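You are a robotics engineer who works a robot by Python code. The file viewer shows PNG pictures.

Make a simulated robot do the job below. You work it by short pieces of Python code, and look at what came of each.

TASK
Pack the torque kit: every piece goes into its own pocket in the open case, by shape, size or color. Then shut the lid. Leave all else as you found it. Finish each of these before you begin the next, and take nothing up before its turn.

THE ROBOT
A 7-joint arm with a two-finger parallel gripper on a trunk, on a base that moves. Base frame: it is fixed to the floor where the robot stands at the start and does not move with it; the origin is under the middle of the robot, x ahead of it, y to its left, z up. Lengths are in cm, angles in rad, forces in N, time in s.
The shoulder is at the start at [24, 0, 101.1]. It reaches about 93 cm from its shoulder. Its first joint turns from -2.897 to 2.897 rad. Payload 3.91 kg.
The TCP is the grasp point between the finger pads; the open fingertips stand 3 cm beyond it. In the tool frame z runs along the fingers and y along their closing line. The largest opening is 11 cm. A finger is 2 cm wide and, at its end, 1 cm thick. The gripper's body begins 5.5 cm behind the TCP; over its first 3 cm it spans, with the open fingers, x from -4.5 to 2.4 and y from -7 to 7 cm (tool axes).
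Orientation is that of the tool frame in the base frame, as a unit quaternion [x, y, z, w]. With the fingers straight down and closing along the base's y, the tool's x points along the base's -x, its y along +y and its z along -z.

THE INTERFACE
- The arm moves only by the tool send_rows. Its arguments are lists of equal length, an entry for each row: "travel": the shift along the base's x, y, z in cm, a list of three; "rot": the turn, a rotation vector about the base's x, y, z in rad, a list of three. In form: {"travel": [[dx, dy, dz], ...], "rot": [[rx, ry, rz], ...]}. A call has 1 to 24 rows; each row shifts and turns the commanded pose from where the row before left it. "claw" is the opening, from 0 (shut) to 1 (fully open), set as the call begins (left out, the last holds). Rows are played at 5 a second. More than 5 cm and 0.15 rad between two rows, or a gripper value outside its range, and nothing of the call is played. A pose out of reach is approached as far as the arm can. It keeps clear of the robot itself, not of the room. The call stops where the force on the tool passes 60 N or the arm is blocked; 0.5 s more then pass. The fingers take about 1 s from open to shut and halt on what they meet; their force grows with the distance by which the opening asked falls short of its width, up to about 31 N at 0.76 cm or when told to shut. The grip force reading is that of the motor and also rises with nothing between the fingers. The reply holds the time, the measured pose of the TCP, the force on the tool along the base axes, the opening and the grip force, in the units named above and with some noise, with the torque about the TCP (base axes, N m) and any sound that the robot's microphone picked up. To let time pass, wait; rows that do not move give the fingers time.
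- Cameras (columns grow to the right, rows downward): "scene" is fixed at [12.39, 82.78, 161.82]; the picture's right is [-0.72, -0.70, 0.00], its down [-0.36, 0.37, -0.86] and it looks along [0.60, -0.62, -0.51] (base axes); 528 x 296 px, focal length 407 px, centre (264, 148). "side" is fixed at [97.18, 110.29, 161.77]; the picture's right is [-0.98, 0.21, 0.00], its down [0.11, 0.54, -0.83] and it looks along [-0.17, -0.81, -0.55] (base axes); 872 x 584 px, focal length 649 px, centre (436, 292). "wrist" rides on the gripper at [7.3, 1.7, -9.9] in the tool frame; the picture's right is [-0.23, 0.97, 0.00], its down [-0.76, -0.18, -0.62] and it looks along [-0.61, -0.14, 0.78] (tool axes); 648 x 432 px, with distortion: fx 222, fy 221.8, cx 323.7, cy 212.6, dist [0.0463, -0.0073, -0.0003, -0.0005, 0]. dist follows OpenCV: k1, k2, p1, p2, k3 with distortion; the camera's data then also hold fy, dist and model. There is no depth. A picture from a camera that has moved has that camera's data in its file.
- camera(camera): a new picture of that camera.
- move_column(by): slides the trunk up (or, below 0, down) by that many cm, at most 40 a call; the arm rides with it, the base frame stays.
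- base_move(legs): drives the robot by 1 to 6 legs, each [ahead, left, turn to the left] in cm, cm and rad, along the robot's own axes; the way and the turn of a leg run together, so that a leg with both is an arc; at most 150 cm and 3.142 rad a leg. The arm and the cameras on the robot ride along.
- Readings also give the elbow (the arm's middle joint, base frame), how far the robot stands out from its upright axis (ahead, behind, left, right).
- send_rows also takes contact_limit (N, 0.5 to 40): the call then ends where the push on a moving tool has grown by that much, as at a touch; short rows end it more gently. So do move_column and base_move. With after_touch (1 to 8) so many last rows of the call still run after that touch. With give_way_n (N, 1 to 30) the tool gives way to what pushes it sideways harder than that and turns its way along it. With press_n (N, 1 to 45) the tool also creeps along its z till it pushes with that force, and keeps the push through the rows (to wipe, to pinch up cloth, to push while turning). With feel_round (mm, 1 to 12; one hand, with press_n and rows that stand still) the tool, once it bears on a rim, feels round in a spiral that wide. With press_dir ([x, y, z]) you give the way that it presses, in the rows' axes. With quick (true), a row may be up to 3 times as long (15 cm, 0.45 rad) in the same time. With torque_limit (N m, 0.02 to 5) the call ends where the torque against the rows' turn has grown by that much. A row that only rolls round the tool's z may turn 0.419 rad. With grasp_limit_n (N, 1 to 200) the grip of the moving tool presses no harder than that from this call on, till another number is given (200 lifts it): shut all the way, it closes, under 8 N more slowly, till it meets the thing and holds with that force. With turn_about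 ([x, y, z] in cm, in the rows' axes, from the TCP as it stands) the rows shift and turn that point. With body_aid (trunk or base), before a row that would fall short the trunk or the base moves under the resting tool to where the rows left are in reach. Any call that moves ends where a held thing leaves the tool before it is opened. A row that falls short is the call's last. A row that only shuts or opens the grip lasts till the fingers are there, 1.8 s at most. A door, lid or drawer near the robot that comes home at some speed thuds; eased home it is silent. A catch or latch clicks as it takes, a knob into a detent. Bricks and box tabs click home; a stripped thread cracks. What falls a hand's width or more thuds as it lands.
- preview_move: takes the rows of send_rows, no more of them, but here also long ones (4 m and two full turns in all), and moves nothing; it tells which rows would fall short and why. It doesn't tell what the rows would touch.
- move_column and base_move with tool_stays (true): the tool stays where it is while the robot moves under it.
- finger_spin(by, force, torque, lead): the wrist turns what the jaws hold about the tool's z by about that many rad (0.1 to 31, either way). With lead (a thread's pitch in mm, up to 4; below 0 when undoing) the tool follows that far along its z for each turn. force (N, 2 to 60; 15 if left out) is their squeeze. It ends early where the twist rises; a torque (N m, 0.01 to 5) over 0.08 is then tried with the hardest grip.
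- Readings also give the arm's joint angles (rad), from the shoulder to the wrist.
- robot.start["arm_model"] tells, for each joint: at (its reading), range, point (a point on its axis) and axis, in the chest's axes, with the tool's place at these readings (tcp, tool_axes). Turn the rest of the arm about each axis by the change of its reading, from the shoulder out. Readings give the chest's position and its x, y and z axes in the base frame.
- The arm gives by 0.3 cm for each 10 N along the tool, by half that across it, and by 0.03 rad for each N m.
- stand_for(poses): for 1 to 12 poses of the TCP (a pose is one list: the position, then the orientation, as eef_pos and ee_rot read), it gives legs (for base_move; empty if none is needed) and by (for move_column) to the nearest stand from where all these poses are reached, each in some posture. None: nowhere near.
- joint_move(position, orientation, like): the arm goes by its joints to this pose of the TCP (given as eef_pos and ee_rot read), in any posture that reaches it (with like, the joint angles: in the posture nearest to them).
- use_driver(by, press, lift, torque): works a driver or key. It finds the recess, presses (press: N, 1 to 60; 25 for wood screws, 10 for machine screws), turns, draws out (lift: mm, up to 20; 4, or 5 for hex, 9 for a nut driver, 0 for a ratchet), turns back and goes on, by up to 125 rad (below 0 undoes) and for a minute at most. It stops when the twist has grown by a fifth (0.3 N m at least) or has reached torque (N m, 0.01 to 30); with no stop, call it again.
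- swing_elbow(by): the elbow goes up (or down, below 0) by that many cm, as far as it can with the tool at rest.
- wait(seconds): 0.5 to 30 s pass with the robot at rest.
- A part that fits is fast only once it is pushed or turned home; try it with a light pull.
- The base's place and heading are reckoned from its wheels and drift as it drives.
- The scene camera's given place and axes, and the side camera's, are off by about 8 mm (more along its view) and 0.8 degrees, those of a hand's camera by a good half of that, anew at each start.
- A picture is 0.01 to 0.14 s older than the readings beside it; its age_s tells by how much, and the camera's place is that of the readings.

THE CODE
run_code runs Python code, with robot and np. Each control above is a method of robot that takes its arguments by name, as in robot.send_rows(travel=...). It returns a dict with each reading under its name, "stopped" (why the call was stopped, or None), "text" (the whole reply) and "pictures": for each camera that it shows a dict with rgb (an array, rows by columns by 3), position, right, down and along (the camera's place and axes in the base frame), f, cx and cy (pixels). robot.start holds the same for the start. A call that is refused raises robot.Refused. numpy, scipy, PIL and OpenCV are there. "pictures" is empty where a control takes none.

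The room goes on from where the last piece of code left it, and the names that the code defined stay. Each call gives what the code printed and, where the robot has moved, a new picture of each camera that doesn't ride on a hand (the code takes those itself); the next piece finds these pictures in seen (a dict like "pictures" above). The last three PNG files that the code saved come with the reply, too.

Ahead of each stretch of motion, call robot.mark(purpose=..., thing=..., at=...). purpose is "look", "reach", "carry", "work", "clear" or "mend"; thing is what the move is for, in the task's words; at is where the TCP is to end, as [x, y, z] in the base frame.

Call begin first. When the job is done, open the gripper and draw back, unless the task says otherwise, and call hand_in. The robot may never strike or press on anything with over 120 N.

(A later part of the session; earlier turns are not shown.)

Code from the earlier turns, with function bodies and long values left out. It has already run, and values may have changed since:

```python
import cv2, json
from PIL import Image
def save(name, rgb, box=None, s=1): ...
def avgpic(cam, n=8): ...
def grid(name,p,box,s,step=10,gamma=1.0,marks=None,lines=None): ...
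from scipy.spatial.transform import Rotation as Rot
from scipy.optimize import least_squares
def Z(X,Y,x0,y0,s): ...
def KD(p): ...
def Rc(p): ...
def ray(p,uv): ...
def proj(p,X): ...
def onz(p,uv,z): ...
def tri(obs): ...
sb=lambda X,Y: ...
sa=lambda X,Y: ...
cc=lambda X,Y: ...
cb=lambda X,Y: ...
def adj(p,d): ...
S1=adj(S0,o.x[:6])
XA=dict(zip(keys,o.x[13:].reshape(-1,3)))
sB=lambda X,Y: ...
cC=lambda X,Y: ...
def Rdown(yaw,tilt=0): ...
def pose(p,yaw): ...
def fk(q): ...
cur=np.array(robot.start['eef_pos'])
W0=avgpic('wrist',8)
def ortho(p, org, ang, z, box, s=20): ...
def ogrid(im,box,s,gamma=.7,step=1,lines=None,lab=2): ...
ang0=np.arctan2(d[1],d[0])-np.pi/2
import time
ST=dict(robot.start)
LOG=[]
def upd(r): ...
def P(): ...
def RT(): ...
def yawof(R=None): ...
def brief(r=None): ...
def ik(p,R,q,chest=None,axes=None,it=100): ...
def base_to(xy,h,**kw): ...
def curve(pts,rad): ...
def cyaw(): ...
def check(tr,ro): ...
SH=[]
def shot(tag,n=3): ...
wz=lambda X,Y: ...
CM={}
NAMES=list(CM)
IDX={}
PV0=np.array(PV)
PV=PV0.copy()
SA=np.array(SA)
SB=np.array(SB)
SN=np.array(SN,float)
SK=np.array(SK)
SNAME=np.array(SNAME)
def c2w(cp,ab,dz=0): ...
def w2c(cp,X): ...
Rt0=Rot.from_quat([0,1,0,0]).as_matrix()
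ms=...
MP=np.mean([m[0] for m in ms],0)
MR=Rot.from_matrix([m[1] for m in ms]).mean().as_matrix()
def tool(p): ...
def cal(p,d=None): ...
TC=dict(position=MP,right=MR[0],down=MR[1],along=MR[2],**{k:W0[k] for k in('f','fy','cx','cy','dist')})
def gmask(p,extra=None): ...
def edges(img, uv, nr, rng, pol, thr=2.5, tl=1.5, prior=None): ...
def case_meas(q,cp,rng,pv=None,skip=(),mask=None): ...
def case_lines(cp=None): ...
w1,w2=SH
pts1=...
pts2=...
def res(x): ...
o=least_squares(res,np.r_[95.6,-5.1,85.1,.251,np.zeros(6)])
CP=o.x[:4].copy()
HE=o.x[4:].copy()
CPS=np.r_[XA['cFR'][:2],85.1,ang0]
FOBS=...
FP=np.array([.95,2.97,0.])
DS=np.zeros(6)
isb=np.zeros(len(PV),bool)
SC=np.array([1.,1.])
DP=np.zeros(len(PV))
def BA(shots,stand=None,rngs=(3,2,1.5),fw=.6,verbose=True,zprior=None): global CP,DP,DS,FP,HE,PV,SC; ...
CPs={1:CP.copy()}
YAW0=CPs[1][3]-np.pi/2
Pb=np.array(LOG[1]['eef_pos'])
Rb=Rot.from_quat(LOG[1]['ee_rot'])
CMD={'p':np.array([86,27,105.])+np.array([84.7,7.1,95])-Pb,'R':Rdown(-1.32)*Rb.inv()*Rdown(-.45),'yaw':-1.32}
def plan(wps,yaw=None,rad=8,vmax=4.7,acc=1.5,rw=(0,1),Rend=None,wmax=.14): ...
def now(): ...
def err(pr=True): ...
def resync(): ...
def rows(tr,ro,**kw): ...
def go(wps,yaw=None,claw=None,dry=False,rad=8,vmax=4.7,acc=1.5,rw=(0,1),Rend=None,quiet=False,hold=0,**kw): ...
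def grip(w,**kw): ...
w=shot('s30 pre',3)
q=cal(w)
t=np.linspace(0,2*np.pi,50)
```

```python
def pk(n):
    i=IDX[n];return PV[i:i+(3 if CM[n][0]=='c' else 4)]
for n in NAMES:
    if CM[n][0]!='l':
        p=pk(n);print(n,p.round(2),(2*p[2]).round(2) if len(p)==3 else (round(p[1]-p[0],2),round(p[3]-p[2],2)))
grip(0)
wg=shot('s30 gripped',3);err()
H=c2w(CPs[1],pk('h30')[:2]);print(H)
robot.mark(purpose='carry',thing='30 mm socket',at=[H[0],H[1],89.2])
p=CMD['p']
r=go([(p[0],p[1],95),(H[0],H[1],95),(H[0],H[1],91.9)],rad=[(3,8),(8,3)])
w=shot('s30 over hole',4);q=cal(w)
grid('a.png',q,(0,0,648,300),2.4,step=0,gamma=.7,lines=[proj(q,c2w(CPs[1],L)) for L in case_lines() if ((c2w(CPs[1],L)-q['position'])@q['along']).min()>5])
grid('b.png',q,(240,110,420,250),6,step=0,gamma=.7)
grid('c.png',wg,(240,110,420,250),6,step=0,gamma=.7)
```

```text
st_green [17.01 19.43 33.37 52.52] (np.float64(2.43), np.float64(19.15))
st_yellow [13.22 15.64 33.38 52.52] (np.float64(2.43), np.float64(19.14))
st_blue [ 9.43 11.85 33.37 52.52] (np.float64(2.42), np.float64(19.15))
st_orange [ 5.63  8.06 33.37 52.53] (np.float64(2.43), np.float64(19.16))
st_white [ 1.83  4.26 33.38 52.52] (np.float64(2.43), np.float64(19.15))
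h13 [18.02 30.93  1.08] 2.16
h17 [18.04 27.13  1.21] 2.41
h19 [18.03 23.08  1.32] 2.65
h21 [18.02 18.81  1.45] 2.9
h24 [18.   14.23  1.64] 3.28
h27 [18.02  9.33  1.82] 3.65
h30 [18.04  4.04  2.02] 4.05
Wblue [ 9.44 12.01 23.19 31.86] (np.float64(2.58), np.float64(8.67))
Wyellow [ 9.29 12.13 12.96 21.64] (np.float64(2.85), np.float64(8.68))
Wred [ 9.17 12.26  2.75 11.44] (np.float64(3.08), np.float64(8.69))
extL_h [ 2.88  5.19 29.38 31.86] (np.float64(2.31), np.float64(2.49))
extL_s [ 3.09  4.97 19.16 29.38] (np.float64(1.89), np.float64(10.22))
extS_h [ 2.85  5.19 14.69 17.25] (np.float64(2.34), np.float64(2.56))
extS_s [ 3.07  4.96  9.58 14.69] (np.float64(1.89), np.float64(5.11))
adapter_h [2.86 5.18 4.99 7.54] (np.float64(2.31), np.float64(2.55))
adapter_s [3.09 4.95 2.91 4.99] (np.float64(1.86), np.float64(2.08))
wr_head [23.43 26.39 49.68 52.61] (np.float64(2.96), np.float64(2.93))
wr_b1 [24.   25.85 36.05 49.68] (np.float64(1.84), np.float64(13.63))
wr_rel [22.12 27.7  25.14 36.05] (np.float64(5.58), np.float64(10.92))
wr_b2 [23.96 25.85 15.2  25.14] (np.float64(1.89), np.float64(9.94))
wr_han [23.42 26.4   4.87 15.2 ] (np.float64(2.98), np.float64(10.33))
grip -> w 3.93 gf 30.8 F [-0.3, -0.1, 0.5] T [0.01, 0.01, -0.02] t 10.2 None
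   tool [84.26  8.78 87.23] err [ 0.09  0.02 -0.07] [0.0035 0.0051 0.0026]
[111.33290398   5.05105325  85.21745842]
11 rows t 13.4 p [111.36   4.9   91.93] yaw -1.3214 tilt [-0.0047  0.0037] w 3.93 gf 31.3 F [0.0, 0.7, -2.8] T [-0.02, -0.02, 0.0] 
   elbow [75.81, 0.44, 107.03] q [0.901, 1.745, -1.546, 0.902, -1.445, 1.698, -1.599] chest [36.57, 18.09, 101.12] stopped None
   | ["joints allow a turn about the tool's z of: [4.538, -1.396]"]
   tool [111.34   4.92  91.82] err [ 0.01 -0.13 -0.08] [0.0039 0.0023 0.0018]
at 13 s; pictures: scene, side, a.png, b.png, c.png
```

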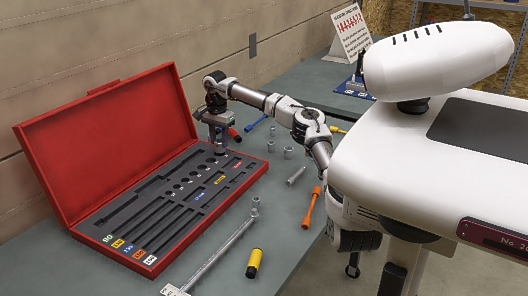

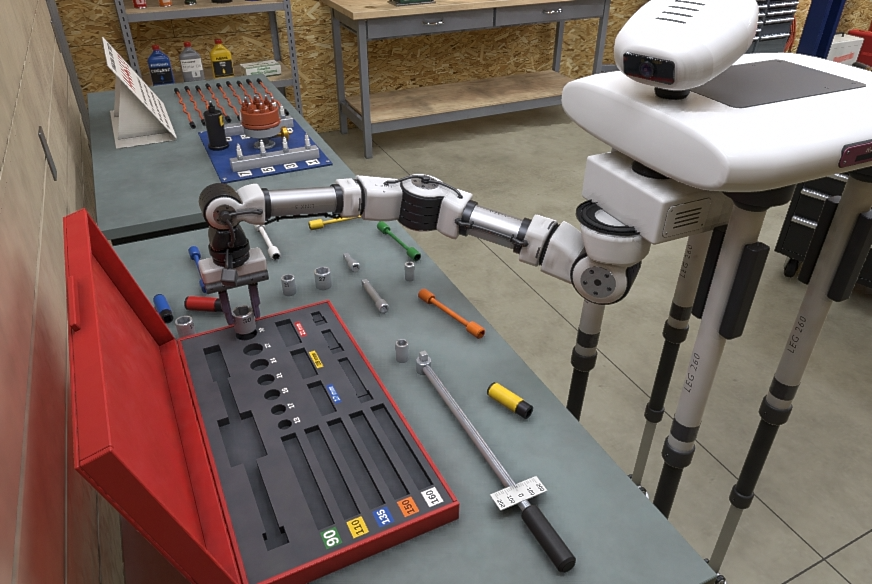

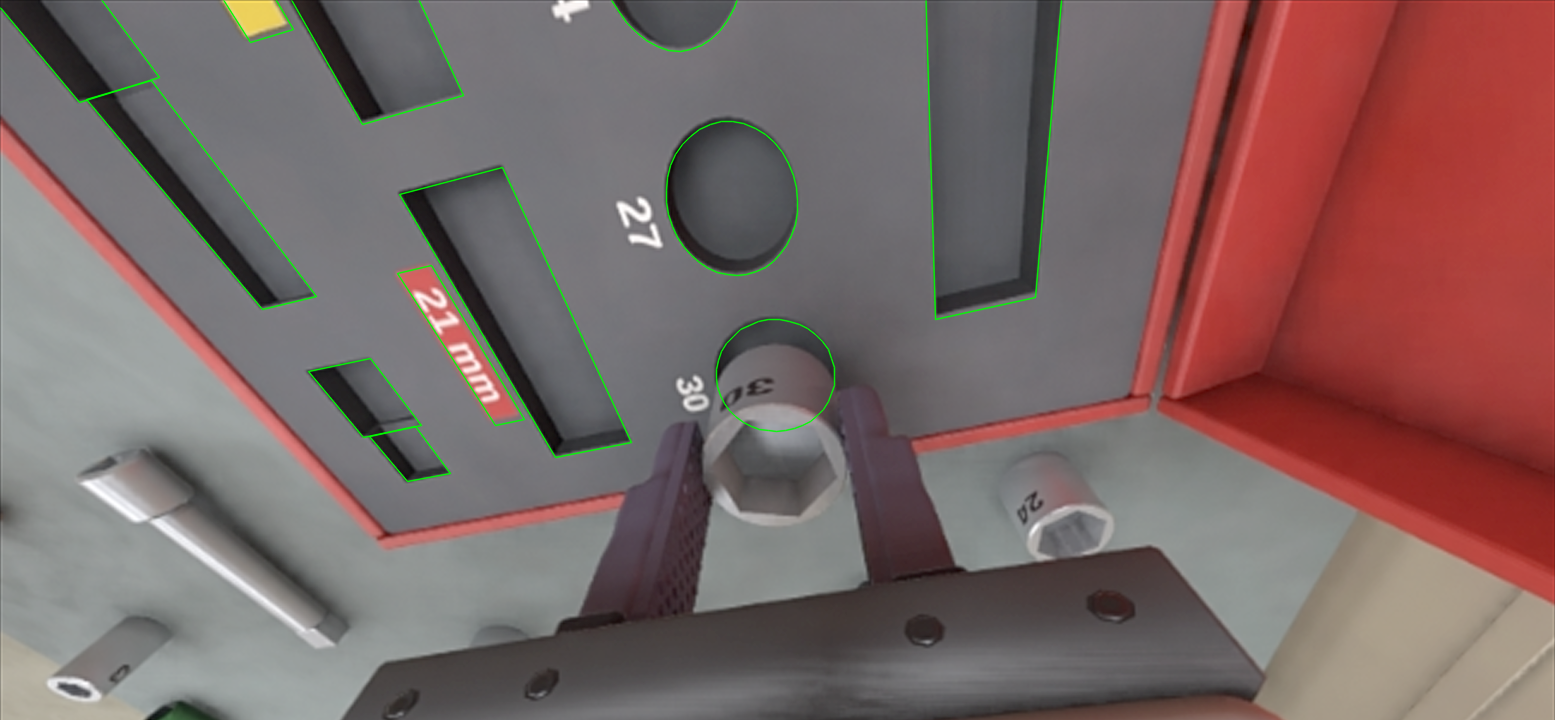

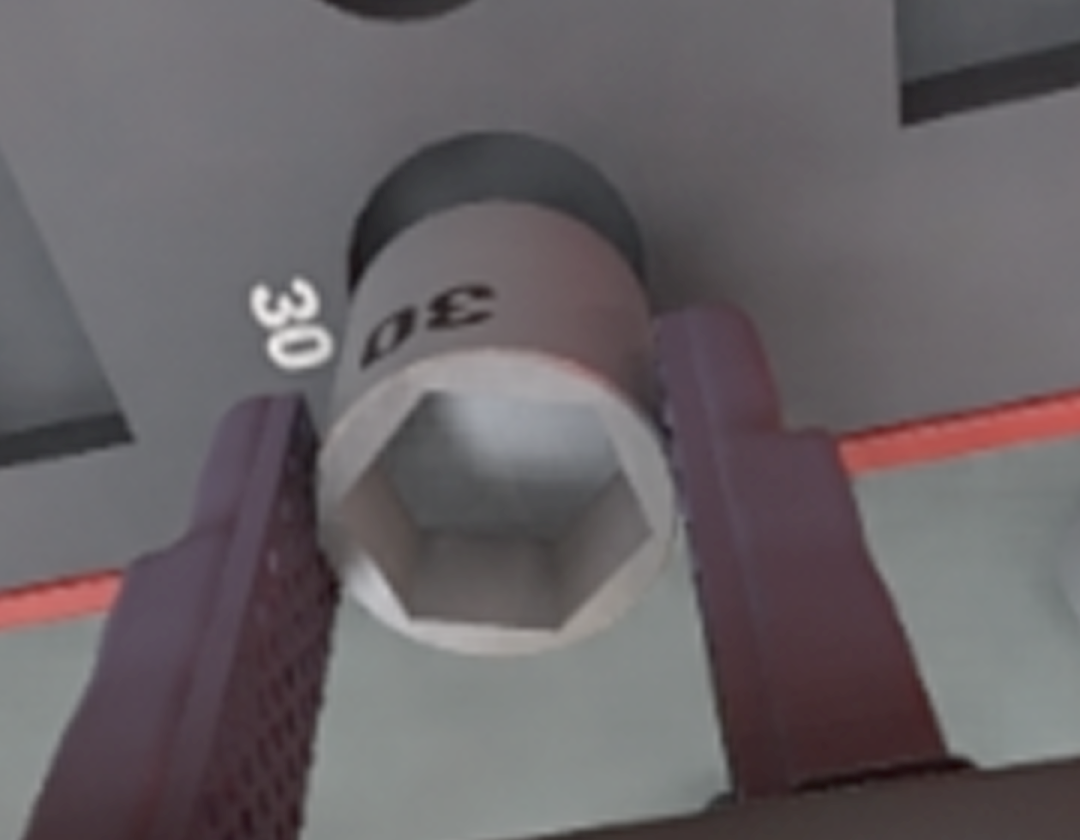

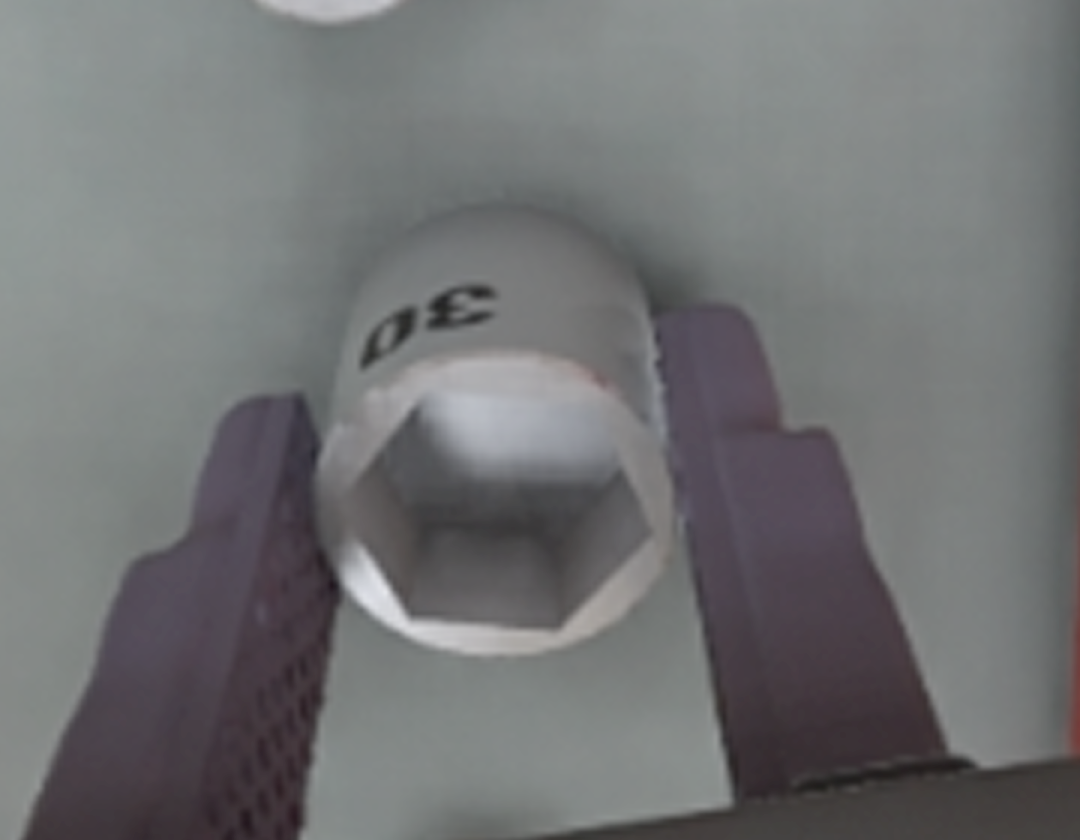

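```python
import inspect
def hmask(p,pts):
    m=gmask(p);tc=cal(TC);cv2.fillConvexPoly(m,cv2.convexHull(proj(tc,np.array(pts)).astype(np.int32)),1);return m
def cylpts(r,z0,z1): return [(r*np.cos(t),r*np.sin(t),z) for t in np.linspace(0,6.28,16) for z in(z0,z1)]
w4=SH[-1];w4['mask']=hmask(w4,cylpts(2.2,1.3,5.6));w3=SH[2]
PES=np.array([.06,.06,.06,.003,.003,.003])
def BA(shots,rngs=(3,1.5),fw=.6,verbose=True,zprior=None):
    global HE,PV,SC,DP,DS,FP,CP
    nP=len(PV);ns=len(shots);pe=np.array([s.get('pe',np.zeros(6)) for s in shots])
    stands=sorted(set(s.get('stand',1) for s in shots))
    x=np.r_[HE,FP,SC,DS,DP,pe.ravel(),np.ravel([CPs[k][[0,1,3]] for k in stands]),CPs[stands[0]][2]]
    def un(x):
        he,fp,sc,ds=x[:6],x[6:9],x[9:11],x[11:17];dp=x[17:17+nP];pe=x[17+nP:17+nP+6*ns].reshape(-1,6);c=x[17+nP+6*ns:-1].reshape(-1,3)
        return he,fp,sc,ds,dp,pe,{k:np.array([c[j,0],c[j,1],x[-1],c[j,2]]) for j,k in enumerate(stands)},(PV0+dp)*np.where(isb,sc[1],sc[0])
    for rng in rngs:
        he,fp,sc,ds,dp,pe,cps,pv=un(x)
        ME=[case_meas(adj(cal(s,he),pe[j]),cps[s.get('stand',1)],rng,pv,skip=s.get('skip',()),mask=s['mask'] if 'mask' in s else gmask(s)) for j,s in enumerate(shots)]
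        MS=case_meas(adj(S1,ds),CPS,min(rng,1.5),pv)
        def res(x):
            he,fp,sc,ds,dp,pe,cps,pv=un(x);ab=np.c_[SA@pv,SB@pv];r=[]
            for j,s in enumerate(shots):
                I,m,nr,wt=ME[j];e=((proj(adj(cal(s,he),pe[j]),c2w(cps[s.get('stand',1)],ab[I]))-m)*nr).sum(1)*wt/.3;r.append(e)
            I,m,nr,wt=MS;r.append(((proj(adj(S1,ds),c2w(CPS,ab[I]))-m)*nr).sum(1)*wt/.7)
            r=[np.sign(e)*np.sqrt(2*np.log1p(e*e/2)) for e in r]
            tc=cal(TC,he)
            r.append((proj(tc,[(s[0]*fp[0],s[1]*(w/2+fp[2]),fp[1]) for s,w,_ in FOBS])-[o[2] for o in FOBS]).ravel()/fw)
            r+=[he[:3]/.35,he[3:]/.006,(fp-[.95,2.97,0])/.05,(sc-1)/.02,[(sc[0]-sc[1])/.004],ds[:3]/2,ds[3:]/.02,dp/.05,(pe/PES).ravel()]
            if zprior:r.append([(x[-1]-zprior[0])/zprior[1]])
            return np.concatenate(r)
        o=least_squares(res,x,x_scale='jac',max_nfev=10);x=o.x
    HE,FP,SC,DS,DP,pe,cps,PV=un(x);CPs.update(cps)
    for j,s in enumerate(shots):s['pe']=pe[j]
    sd=np.sqrt(np.diag(np.linalg.inv(o.jac.T@o.jac)))
    if verbose:
        print('HE',HE.round(4),'sd',sd[:6].round(4));print('FP',FP.round(3),'SC',SC.round(4),sd[9:11].round(4),'CP',{k:v.round(4) for k,v in cps.items()},sd[-4:].round(4));print('pe',pe.round(4))
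        k=0
        for j in range(ns):n=len(ME[j][0]);print(shots[j]['tag'],n,'rms',np.sqrt(np.mean(o.fun[k:k+n]**2)).round(2),end='; ');k+=n
        k+=len(MS[0]);print('\nfinger res',(o.fun[k:k+2*len(FOBS)]*fw).round(1))
np.set_printoptions(suppress=True,linewidth=160)
FOBS+=[((1,-1),3.93,Z(302,395,240,110,6)),((1,1),3.93,Z(655,317,240,110,6))]
CAL=[w1,w2,w3,wg,w4]
BA(CAL,rngs=(3,2,1.5))
def truecam(s):
    q=adj(cal(s),s.get('pe',np.zeros(6)));tc=cal(TC);R=(Rc(tc).T@Rc(q)).T;q['Rm']=R;q['t']=q['position']-R@tc['position'];return q
for s in CAL:
    q=truecam(s);print(s['tag'],q['t'].round(2),s['P'],(Rot.from_matrix(q['Rm'])*Rdown(YAW0).inv()).as_rotvec().round(4))
print(pk('h30'),c2w(CPs[1],pk('h30')[:2]),CMD['p'])
```

```text
HE [ 0.429   0.2684 -0.4905  0.0076 -0.001  -0.0068] sd [0.0545 0.0303 0.0993 0.0014 0.0015 0.002 ]
FP [0.959 2.98  0.058] SC [0.9861 0.9807] [0.0024 0.0021] CP {1: array([94.8873, -3.231 , 85.1993,  0.2513])} [0.0512 0.0751 0.0021 0.1123]
pe [[-0.0728  0.041  -0.0371 -0.0003  0.      0.0017]
 [ 0.0722  0.0155  0.0324  0.0009 -0.0004 -0.0009]
 [ 0.0743 -0.0922 -0.0529 -0.0007  0.0011 -0.0009]
 [-0.0709  0.0353  0.0436 -0.0007 -0.0023 -0.0019]
 [-0.0027  0.0004  0.0142  0.0021 -0.0018 -0.0006]]
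way1 452 rms 0.52; s30 hover 163 rms 0.44; s30 pre 95 rms 0.39; s30 gripped 94 rms 0.37; s30 over hole 158 rms 0.56; 
finger res [-0.1  0.1  0.1  1.   0.1 -0.6 -0.2 -1.5  0.2 -0.   0.1  0.8 -0.6  0.2  0.1 -0.3  0.   0.8]
way1 [ 85.92  26.74 104.77] [ 85.9   26.65 104.82] [-0.0013  0.0032  0.871 ]
s30 hover [84.84  7.6  95.16] [84.83  7.57 95.11] [ 0.0081 -0.0021 -0.0011]
s30 pre [84.16  8.81 87.28] [84.15  8.86 87.43] [ 0.0063 -0.0013  0.0004]
s30 gripped [84.2   8.81 87.28] [84.18  8.87 87.42] [0.0028 0.0028 0.0007]
s30 over hole [111.35   4.95  91.82] [111.36   4.9   91.93] [0.006  0.0004 0.0012]
[17.99968618  4.03462273  2.0251543 ] [111.31798332   5.15355243  85.19925446] [111.33290398   5.05105325  91.9       ]
at 13 s; pictures: none, as the robot has not moved
```

```python
def frame(d):
    d=np.array(d,float);d/=np.linalg.norm(d);e=np.cross(d,[0,0,1.]) if abs(d[2])<.9 else np.cross(d,[1.,0,0]);e/=np.linalg.norm(e);return d,e,np.cross(d,e)
def cpts(cam,c,d,segs,S,dt=0):
    # S rows: seg, kind(0/1 side lines, 2/3 end circles), t
    d,e,f=frame(d);sg=np.array(segs,float)[S[:,0].astype(int)];k=S[:,1];t=S[:,2]+dt
    v=cam-c;ve,vf=v@e,v@f;a0=np.arctan2(vf,ve);al=np.arccos(np.clip(sg[:,2]/np.hypot(ve,vf),-1,1))
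    ang=np.where(k==0,a0+al,np.where(k==1,a0-al,t*2*np.pi));s=np.where(k<2,sg[:,0]+t*(sg[:,1]-sg[:,0]),np.where(k==2,sg[:,0],sg[:,1]))
    return c+s[:,None]*d+sg[:,2:3]*(np.cos(ang)[:,None]*e+np.sin(ang)[:,None]*f)
def silmask(q,c,d,segs,ss=2):
    H,W=q['rgb'].shape[:2];m=np.zeros((H*ss,W*ss),np.uint8);d,e,f=frame(d);t=np.linspace(0,2*np.pi,32)
    for s0,s1,r in segs:
        ks=np.linspace(s0,s1,2+int(abs(s1-s0)/3))
        for a,b in zip(ks[:-1],ks[1:]):
            X=np.concatenate([c+s*d+r*(np.cos(t)[:,None]*e+np.sin(t)[:,None]*f) for s in(a,b)])
            cc_=(X-q['position'])@Rc(q).T
            if (np.hypot(cc_[:,0],cc_[:,1])>2.3*cc_[:,2]).any():continue
            cv2.fillConvexPoly(m,cv2.convexHull(np.round(((proj(q,X)+.5)*ss-.5)*8).astype(np.int32)),1,8,3)
    return m
def sil(q,c,d,segs,mask=None):
    S=[]
    for i,(s0,s1,r) in enumerate(segs):
        L=abs(s1-s0)
        for k in(0,1):S+=[(i,k,t) for t in np.linspace(.2/L,1-.2/L,max(2,int(L/.4)))] if L>.5 else []
        for k in(2,3):S+=[(i,k,t) for t in np.arange(40)/40]
    S=np.array(S);X=cpts(q['position'],c,d,segs,S);cc_=(X-q['position'])@Rc(q).T;uv=proj(q,X);T=proj(q,cpts(q['position'],c,d,segs,S,1e-3))-uv
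    nr=np.c_[T[:,1],-T[:,0]];nr/=np.linalg.norm(nr,axis=1)[:,None]+1e-12;H,W=q['rgb'].shape[:2]
    ok=(np.hypot(cc_[:,0],cc_[:,1])<1.8*cc_[:,2])&(uv[:,0]>5)&(uv[:,0]<W-6)&(uv[:,1]>5)&(uv[:,1]<H-6)
    S,uv,nr=S[ok],uv[ok],nr[ok];m=silmask(q,c,d,segs,4)
    at=lambda p:m[np.round((p[:,1]+.5)*4-.5).astype(int),np.round((p[:,0]+.5)*4-.5).astype(int)]
    a,b=at(uv+.6*nr),at(uv-.6*nr);ok=a!=b;nr=nr*np.where(a>0,-1,1)[:,None]
    ok&=at(uv+2.5*nr)==0
    if mask is not None:ok&=mask[uv[:,1].astype(int),uv[:,0].astype(int)]==0
    return S[ok],uv[ok],nr[ok]
def tmask(p,held=False):
    m=np.zeros((432,648),np.uint8)
    cv2.fillPoly(m,[np.array([(110,335),(155,272),(203,260),(485,224),(532,280),(640,432),(40,432)],np.int32)],1);tc=cal(TC)
    for s in(-1,1):
        h=p['w']/2
        for prof in([(-.1,3.1),(1.15,3.1),(1.3,-5),(-.1,-5)],[(0,1.6),(1.9,1.3),(2.3,-5),(0,-5)]):
            cv2.fillConvexPoly(m,cv2.convexHull(np.round(proj(tc,np.array([(x,s*(h+y),z) for x in(-1.1,1.1) for y,z in prof]))).astype(np.int32)),1)
    return m
def fitrev(views,fn,x0,sd,rngs=(5,3,2,1.5),thr=2.5,show=None,pad=14,gamma=.7):
    # views: (camera dict, mask); fn(x,j)->(c,d,segs)
    x0=np.array(x0,float);sd=np.array(sd,float);x=x0.copy()
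    for rng in rngs:
        M=[]
        for j,(q,mask) in enumerate(views):
            S,uv,nr=sil(q,*fn(x,j),mask);off,st=edges(q['rgb'],uv,nr,rng,np.zeros(len(uv)),thr=thr,tl=1.);g=st>0
            M.append((S[g],uv[g]+nr[g]*off[g,None],nr[g],np.clip(st[g]/10,.25,1)))
        def res(x):
            r=[((proj(q,cpts(q['position'],*fn(x,j),M[j][0]))-M[j][1])*M[j][2]).sum(1)*M[j][3]/(.25*rng) for j,(q,_) in enumerate(views)]
            return np.concatenate([np.sign(e)*np.sqrt(2*np.log1p(e*e/2)) for e in r]+[(x-x0)/sd])
        o=least_squares(res,x,x_scale=sd,max_nfev=30);x=o.x
    s=np.sqrt(np.diag(np.linalg.inv(o.jac.T@o.jac)))
    print('fit',x.round(3),'sd',s.round(3),'n',[len(m[0]) for m in M],'rms %.2f'%np.sqrt(np.mean(o.fun**2)))
    if show:
        ims=[]
        for j,(q,_) in enumerate(views):
            S,uv,nr=sil(q,*fn(x,j));x0_,y0_=np.maximum(uv.min(0)-pad,0).astype(int);x1,y1=(uv.max(0)+pad).astype(int);sc=min(700/(y1-y0_),1400/len(views)/(x1-x0_),8)
            Mx=np.array([[sc,0,(-x0_+.5)*sc-.5],[0,sc,(-y0_+.5)*sc-.5]]);im=cv2.warpAffine(q['rgb'],Mx,(int((x1-x0_)*sc),int((y1-y0_)*sc)),flags=cv2.INTER_CUBIC)
            im=np.ascontiguousarray((255*(im/255.)**gamma).astype(np.uint8))
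            for pts,col,rr in((uv,(0,255,0),2),(M[j][1],(255,0,255),1)):
                for p in pts:cv2.circle(im,tuple(np.round(Mx@np.r_[p,1]).astype(int).tolist()),rr,col,-1)
            ims.append(im)
        hh=max(i.shape[0] for i in ims);Image.fromarray(np.hstack([np.pad(i,((0,hh-i.shape[0]),(0,4),(0,0))) for i in ims])).save(show)
    return x
def register(s,stand=None,skip=None,mask=None,rngs=(4,2.5,1.5),pes=PES):
    stand=STAND if stand is None else stand;s['stand']=stand;s['skip']=tuple(FULL) if skip is None else skip
    if mask is not None:s['mask']=mask
    mask=s['mask'] if 'mask' in s else gmask(s);q0=cal(s);x=np.zeros(6);ab=np.c_[SA@PV,SB@PV];cp=CPs[stand]
    for rng in rngs:
        I,m,nr,wt=case_meas(adj(q0,x),cp,rng,skip=s['skip'],mask=mask)
        if len(I)<10:print('case not seen');break
        def res(x):
            e=((proj(adj(q0,x),c2w(cp,ab[I]))-m)*nr).sum(1)*wt/(.2*rng);return np.r_[np.sign(e)*np.sqrt(2*np.log1p(e*e/2)),x/pes]
        o=least_squares(res,x,x_scale=pes);x=o.x
    s['pe']=x;q=truecam(s);s['cmd']=CMD['p'].copy();s['cmdR']=CMD['R']
    print('reg n',len(I),'rms %.2f'%(np.sqrt(np.mean(o.fun**2)) if len(I)>=10 else 0),'pe',x.round(3),'tool',q['t'].round(2),'err',(q['t']-CMD['p']).round(2),(Rot.from_matrix(q['Rm'])*CMD['R'].inv()).as_rotvec().round(4));return q
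STAND=1;FULL=[]
x=fitrev([(truecam(w),tmask(w)) for w in(w1,w2,w3)],lambda x,j:(np.array([x[0],x[1],0]),[0,0,1],[(x[2],x[3],x[4])]),[84.17,8.76,81.8,85.78,1.96],[.3,.3,.5,.3,.1],rngs=(3,2,1.5),show='a.png')
ZT=x[2];h30=x[3]-x[2]
def tview(s):
    q=cal(TC);q['rgb']=s['rgb'];return q,tmask(s)
y=fitrev([tview(w4)],lambda y,j:(np.array([y[0],y[1],y[2]]),[y[3],y[4],1],[(-h30,0,y[5])]),[0,0,87.28-ZT,0,0,x[4]],[.2,.1,.03,.01,.005,.02],rngs=(3,2,1.5),show='b.png')
q=truecam(w4);bot=q['t']+q['Rm']@y[:3];H=c2w(CPs[1],pk('h30')[:2]);print('bottom',bot,'hole',H)
```

```text
fit [84.243  8.627 81.701 85.792  1.939] sd [0.004 0.018 0.049 0.031 0.006] n [62, 64, 63] rms 0.84
fit [-0.216 -0.043  5.583 -0.007 -0.     1.946] sd [0.022 0.011 0.029 0.008 0.004 0.009] n [40] rms 0.66
bottom [111.36152331   4.75904584  86.23072807] hole [111.31798332   5.15355243  85.19925446]
at 13 s; pictures: a.png, b.png
```

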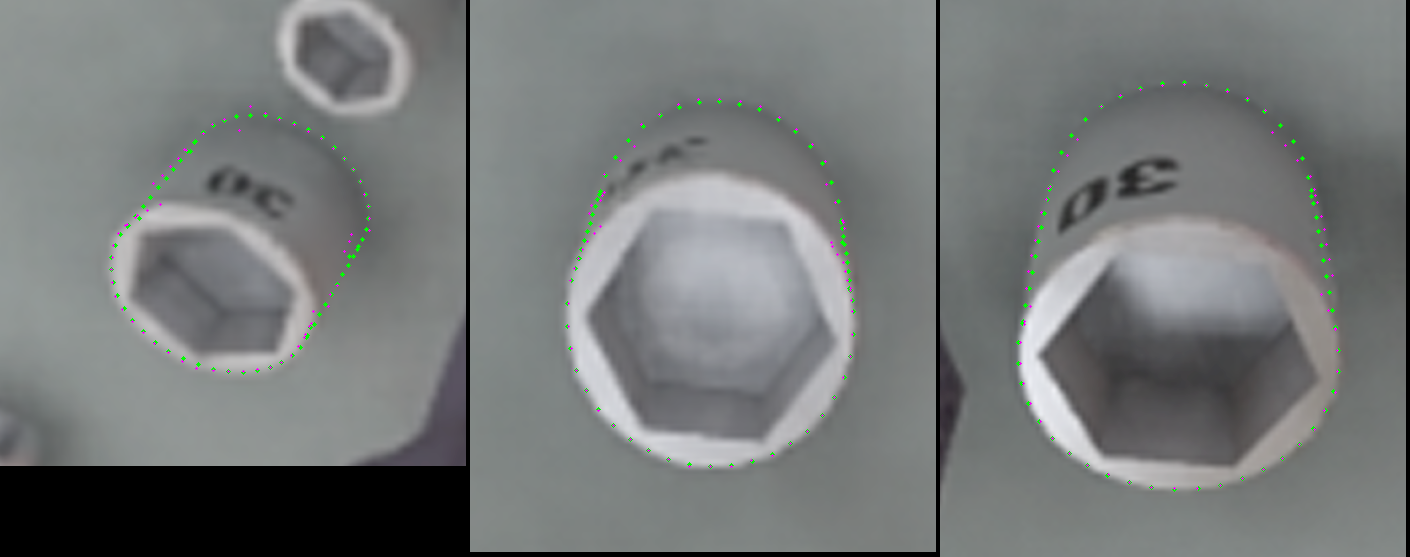

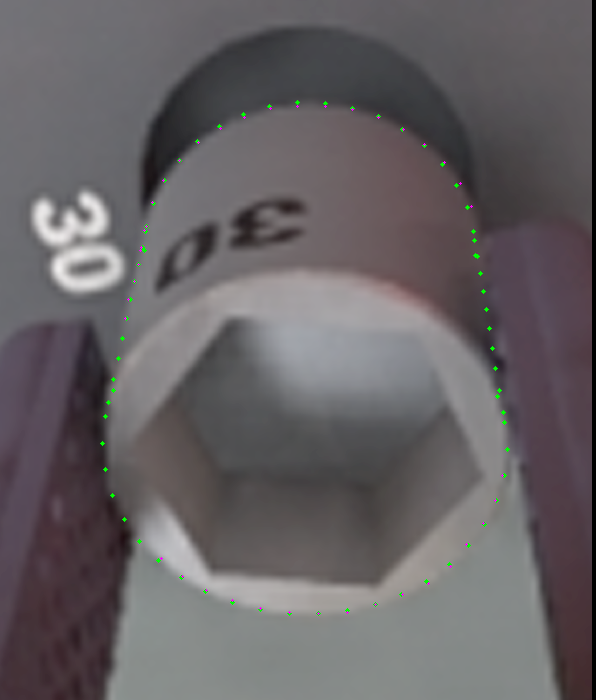

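```python
p=CMD['p']+[H[0]-bot[0],H[1]-bot[1]-.02,-.78]
r=go([p],acc=.6)
w=shot('s30 rim',4);q=register(w,mask=hmask(w,cylpts(2.2,1.3,5.6)))
bot=q['t']+q['Rm']@y[:3];print('bottom',bot,'hole',H)
grid('b.png',q,(240,110,420,250),6,step=0,gamma=.7)
```

```text
3 rows t 14.4 p [111.22   5.35  91.18] yaw -1.3214 tilt [-0.0047  0.0037] w 3.93 gf 30.9 F [0.1, -0.3, -2.2] T [0.05, 0.04, -0.03] 
   elbow [76.04, 0.08, 107.19] q [0.908, 1.737, -1.55, 0.929, -1.447, 1.688, -1.581] chest [36.57, 18.09, 101.12] stopped None
   | ["joints allow a turn about the tool's z of: [4.538, -1.396]"]
   tool [111.27   5.3   91.24] err [-0.02 -0.13  0.12] [0.0033 0.0028 0.0017]
reg n 151 rms 0.60 pe [-0.061  0.017 -0.106  0.003 -0.003 -0.   ] tool [111.23   5.35  91.11] err [-0.06 -0.08 -0.01] [0.0065 0.0002 0.0016]
bottom [111.23929331   5.1628943   85.5263037 ] hole [111.31798332   5.15355243  85.19925446]
at 14 s; pictures: scene, side, b.png
```

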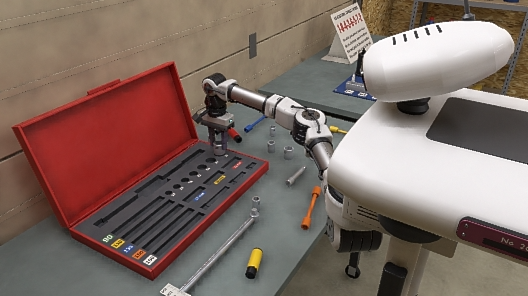

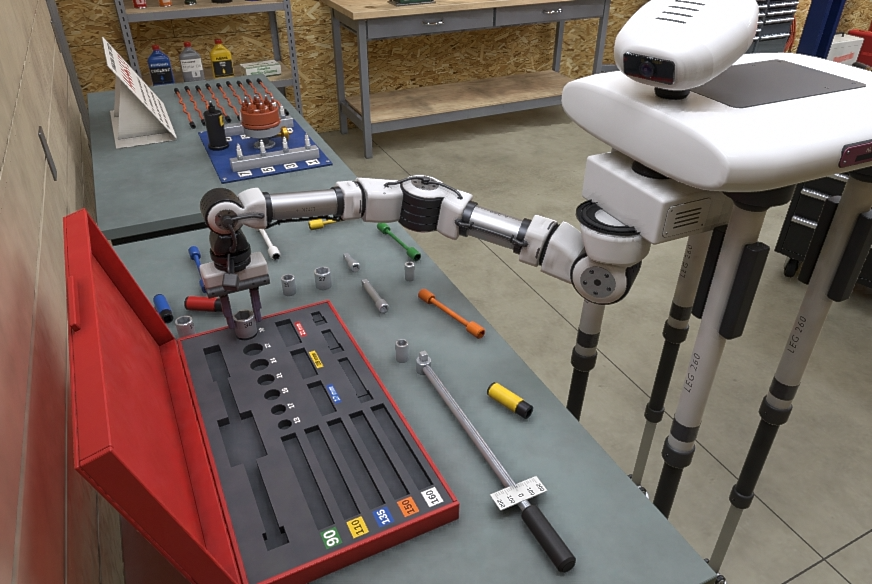

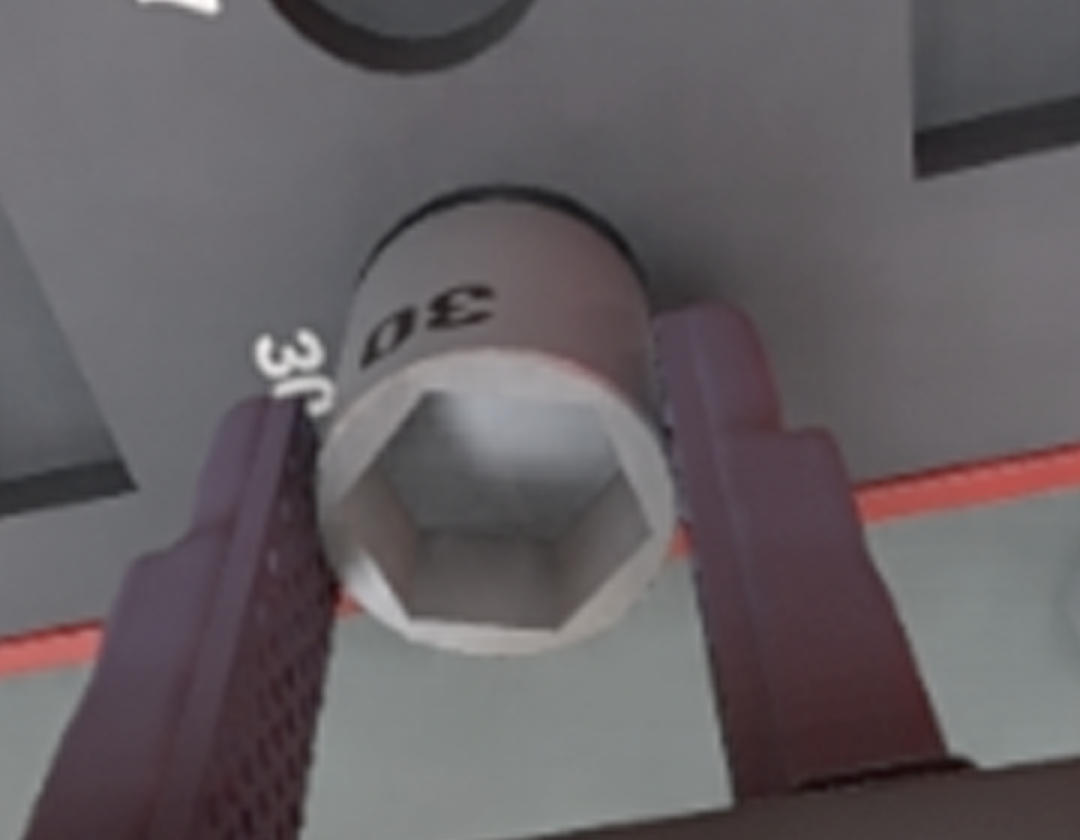

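```python
Z3=[0,0,0]
r=rows([[.06,0,-.15],[0,0,-.3],[0,0,-.5],[0,0,-.5],[0,0,-.4],[0,0,-.3],[0,0,-.2],[0,0,-.15]],[Z3]*8,contact_limit=6);brief(r)
w=shot('s30 in',3);q=register(w,mask=hmask(w,cylpts(2.2,1.3,5.6)))
bot=q['t']+q['Rm']@y[:3];print('bottom',bot,'hole',H)
grid('b.png',q,(240,110,420,250),6,step=0,gamma=.7)
```

```text
t 16.6 p [111.21   5.32  89.12] yaw -1.3214 tilt [-0.0016  0.0012] w 3.93 gf 31.2 F [0.9, 0.2, 0.4] T [0.01, 0.01, 0.01] 
   elbow [75.75, -0.24, 105.86] q [0.918, 1.71, -1.562, 0.953, -1.461, 1.658, -1.567] chest [36.55, 18.09, 101.12] stopped stopped in row 8: the force on the tool changed by as much as was asked; the commanded pose now lies on the row's line, as far along as the tool got
   | ["joints allow a turn about the tool's z of: [4.538, -1.396]", "stopped in row 8: the force on the tool changed by as much as was asked; the commanded pose now lies on the row's line, as far along as the tool got"]
reg n 146 rms 0.69 pe [ 0.132  0.004  0.14   0.    -0.003 -0.001] tool [111.2    5.39  89.08] err [0.15 0.01 0.14] [ 0.0003 -0.0029 -0.001 ]
bottom [111.21992795   5.19206809  83.49741613] hole [111.31798332   5.15355243  85.19925446]
at 17 s; pictures: scene, side, b.png
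```

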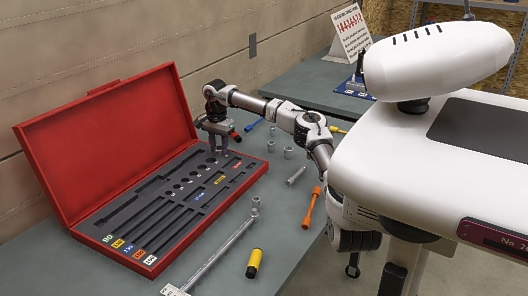

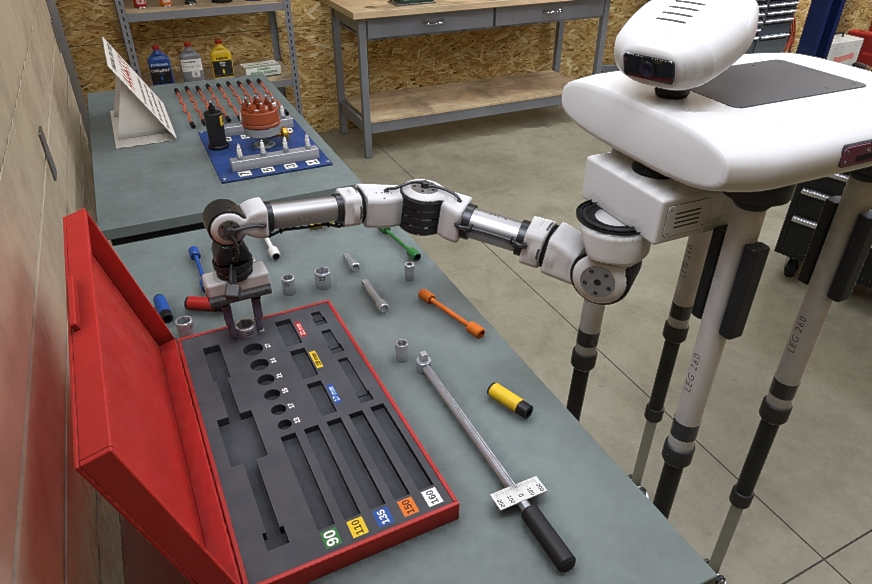

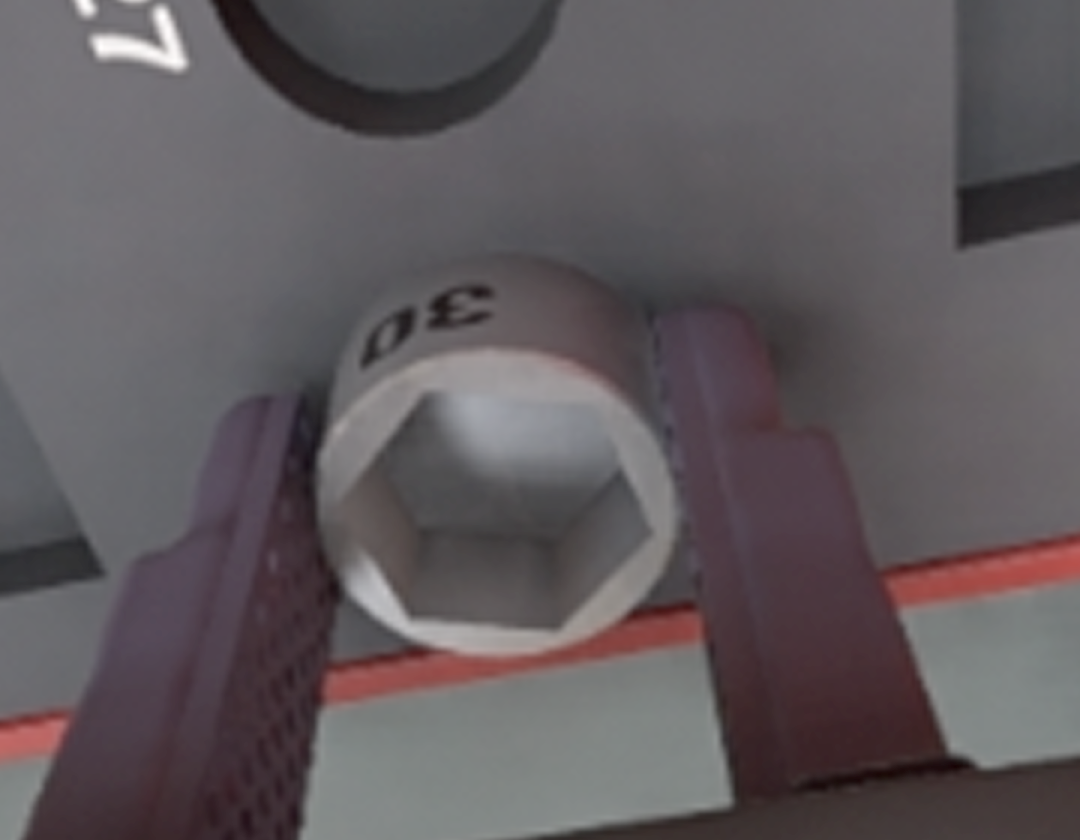

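```python
CMD['p']=np.array([111.35,5.426,89.1]);CMD['R']=Rdown(YAW0);CMD['yaw']=YAW0
def rows(tr,ro,**kw):
    r=upd(robot.send_rows(travel=tr,rot=ro,**kw))
    Ps=[CMD['p']];Rs=[CMD['R']];Ys=[CMD['yaw']]
    for a,b in zip(tr,ro):Ps.append(Ps[-1]+a);Rs.append(Rot.from_rotvec(b)*Rs[-1]);Ys.append(Ys[-1]+b[2])
    if r['stopped']:
        best=None
        for i in range(len(tr)):
            a=np.array(tr[i],float);u=np.clip((P()-Ps[i])@a/max(a@a,1e-9),0,1);dd=np.linalg.norm(Ps[i]+u*a-P())
            if best is None or dd<=best[0]:best=(dd,i,u)
        _,i,u=best;CMD['p']=Ps[i]+u*np.array(tr[i]);CMD['R']=Rot.from_rotvec(u*np.array(ro[i],float))*Rs[i];yy=Ys[i]
    else:CMD['p']=Ps[-1];CMD['R']=Rs[-1];yy=Ys[-1]
    y=yawof(CMD['R']);CMD['yaw']=y+2*np.pi*np.round((yy-y)/(2*np.pi))
    return r
def brief(r=None):
    print('t',ST['time'],'p',P(),'w',ST['gripper_width'],'F',ST['force'],'T',ST['ft_torque'],'elbow',ST['elbow'],'q',np.round(ST['joint angles'],2),'cz',ST['chest position'][2],'STOP '+ST['stopped'][:60] if ST['stopped'] else '')
    if r is not None:
        ex=[l for l in r['text'].split('\n') if l.split(':')[0] not in ('time','eef_pos','ee_rot','force','ft_torque','gripper_width','gripper_force','joint angles','elbow','trunk travel left (down, up)','robot x, y, heading','stands out','chest position','chest axes') and not l.startswith(('joints allow','stopped in row'))]
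        if ex: print('   |',ex)
def err(pr=True): pass
ZF=CPs[1][2];YAW0=CPs[1][3]-np.pi/2
def release(w,thing,at):
    robot.mark(purpose='clear',thing=thing,at=[float(v) for v in at]);return grip(w)
def fit_sock(views,xy,r,show='a.png',rngs=(4,2.5,1.5),sdxy=.4):
    return fitrev([(truecam(w),tmask(w)) for w in views],lambda x,j:(np.array([x[0],x[1],0]),[0,0,1],[(x[2],x[3],x[4])]),[xy[0],xy[1],ZT,85.65,r],[sdxy,sdxy,.03,.15,.06],rngs=rngs,show=show)
x=fit_sock([w1,w2],(82.65,14.75),1.14)
```

```text
fit [82.672 14.768 81.7   85.778  1.158] sd [0.006 0.004 0.025 0.034 0.004] n [62, 67] rms 0.76
at 17 s; pictures: a.png
```

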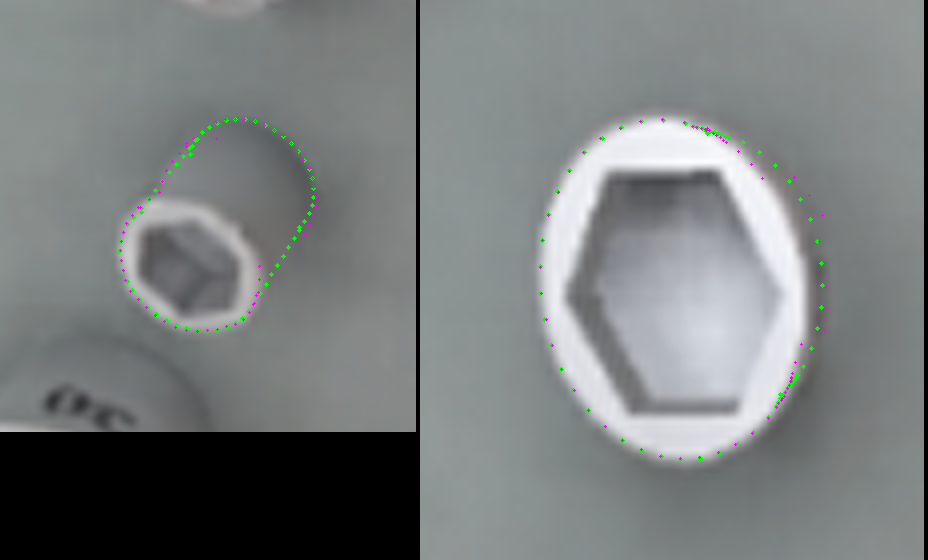

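```python
def held_sock(s,r,zb,h=4.08,show='b.png'):
    return fitrev([tview(s)],lambda y,j:(np.array([y[0],y[1],y[2]]),[y[3],y[4],1],[(-h,0,y[5])]),[0,-.04,zb,0,0,r],[.25,.06,.04,.008,.004,.03],rngs=(5,3,2,1.5),show=show)
def take_sock(name,xy,r,via=None,yaw=None,zup=94.5):
    robot.mark(purpose='reach',thing=name,at=[float(xy[0]),float(xy[1]),87.3])
    p=CMD['p'];wp=via if via is not None else [(p[0],p[1],zup),(xy[0],xy[1],zup)]
    go(wp+[(xy[0],xy[1],87.3)],yaw=YAW0 if yaw is None else yaw,rad=[(3,9)]*(len(wp)-1)+[(9,4)],claw=2*r+2.0,rw=(.1,.85))
    grip(0);s=shot(name+' held',3);return s,held_sock(s,r,87.3-ZT)
release(4.9,'30 mm socket',CMD['p']+[0,0,5]);FULL.append('h30')
p=CMD['p'];xy=x[:2];r17=x[4]
robot.mark(purpose='reach',thing='17 mm socket',at=[float(xy[0]),float(xy[1]),87.3])
go([(p[0],p[1],94),(xy[0],xy[1],94),(xy[0],xy[1],87.3)],yaw=YAW0,rad=[(3,9),(9,4)],claw=4.5)
grip(0);s=shot('s17 held',3);y=held_sock(s,r17,87.3-ZT)
```

```text
grip -> w 4.94 gf 0.0 F [0.1, -0.9, -0.2] T [-0.03, -0.01, -0.01] t 18.0 None
11 rows t 20.6 p [82.51 15.07 87.09] w 4.51 F [-0.1, -0.1, -0.3] T [-0.01, 0.04, 0.02] elbow [59.29, -12.82, 107.16] q [ 1.5   1.73 -1.45  2.26 -1.37  1.56 -0.84] cz 101.12 
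grip -> w 2.3 gf 30.9 F [0.0, -0.1, 0.8] T [0.02, -0.02, 0.02] t 21.6 None
fit [-0.215 -0.153  5.612 -0.009  0.     1.095] sd [0.029 0.014 0.039 0.007 0.004 0.012] n [31] rms 1.04
at 22 s; pictures: scene, side, b.png
```

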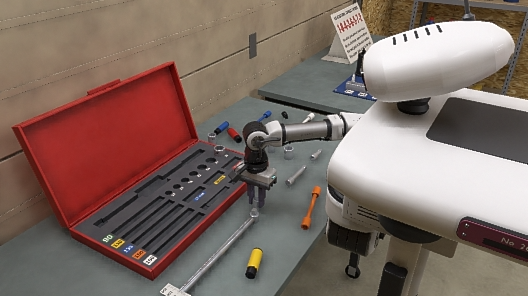

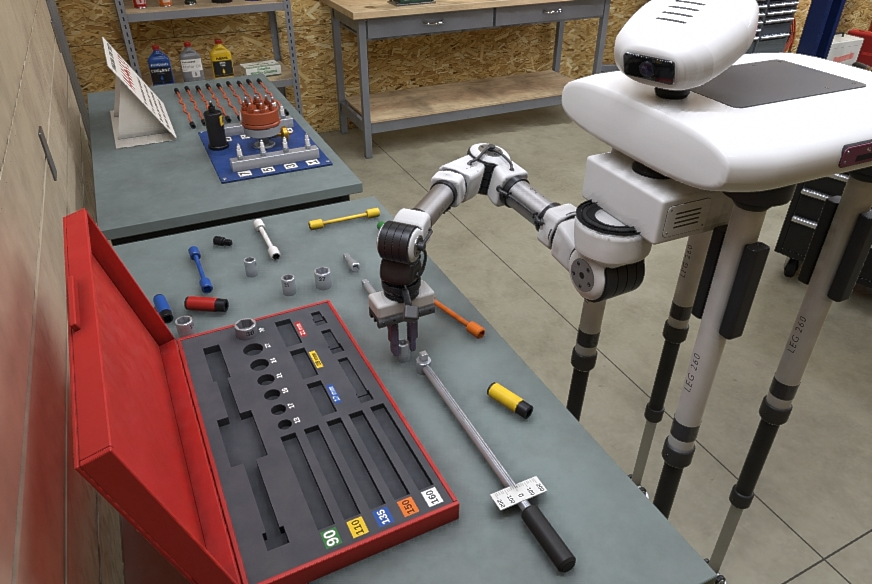

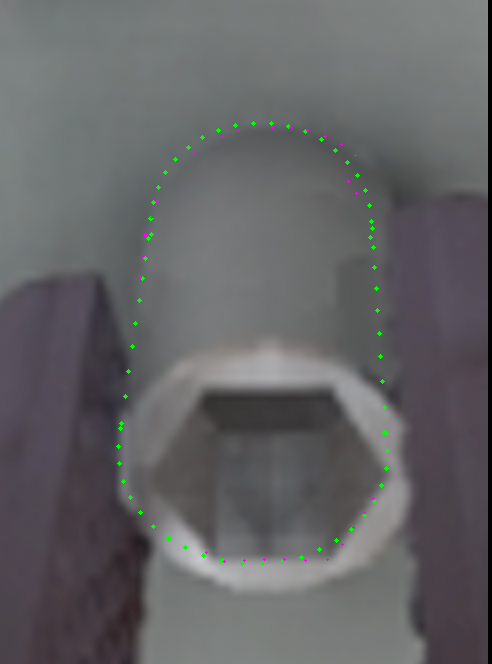

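```python
brief();print(CMD['p'])
def score(q,mask,geo,cap=12):
    S,uv,nr=sil(q,*geo,mask);im=q['rgb'].astype(np.float32)
    g=lambda o:cv2.remap(im,(uv[:,0]+o*nr[:,0]).astype(np.float32)[None],(uv[:,1]+o*nr[:,1]).astype(np.float32)[None],cv2.INTER_LINEAR)[0]
    return np.minimum(np.linalg.norm(g(.75)-g(-.75),axis=1)/1.73/1.5,cap).mean()
def held_sock(s,r,zb,h=4.08,show='b.png',x0=None,sdz=.05):
    v=tview(s);fn=lambda y,j:(np.array([y[0],y[1],y[2]]),[y[3],y[4],1],[(-h,0,y[5])])
    if x0 is None:
        xs=np.arange(-.7,.71,.04);sc=[score(*v,fn([a,-.04,zb,0,0,r],0)) for a in xs];x0=xs[np.argmax(sc)]
    return fitrev([v],fn,[x0,-.04,zb,0,0,r],[.2,.04,sdz,.006,.003,.015],rngs=(2,1.5,1.5),show=show)
q=register(s,mask=hmask(s,cylpts(1.6,1.3,5.8)))
y=held_sock(s,1.15,q['t'][2]-ZT)
```

```text
t 21.6 p [82.51 15.08 87.1 ] w 2.3 F [0.0, -0.1, 0.8] T [0.02, -0.02, 0.02] elbow [59.29, -12.82, 107.16] q [ 1.5   1.73 -1.45  2.26 -1.37  1.56 -0.85] cz 101.12 
[82.67188081 14.76766313 87.3       ]
reg n 97 rms 0.58 pe [-0.07  -0.01  -0.029 -0.     0.    -0.002] tool [82.45 14.91 87.03] err [-0.22  0.14 -0.27] [ 0.0027  0.0007 -0.0032]
fit [-0.192 -0.058  5.318 -0.    -0.001  1.166] sd [0.03  0.013 0.045 0.006 0.003 0.009] n [31] rms 0.60
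at 22 s; pictures: b.png
```

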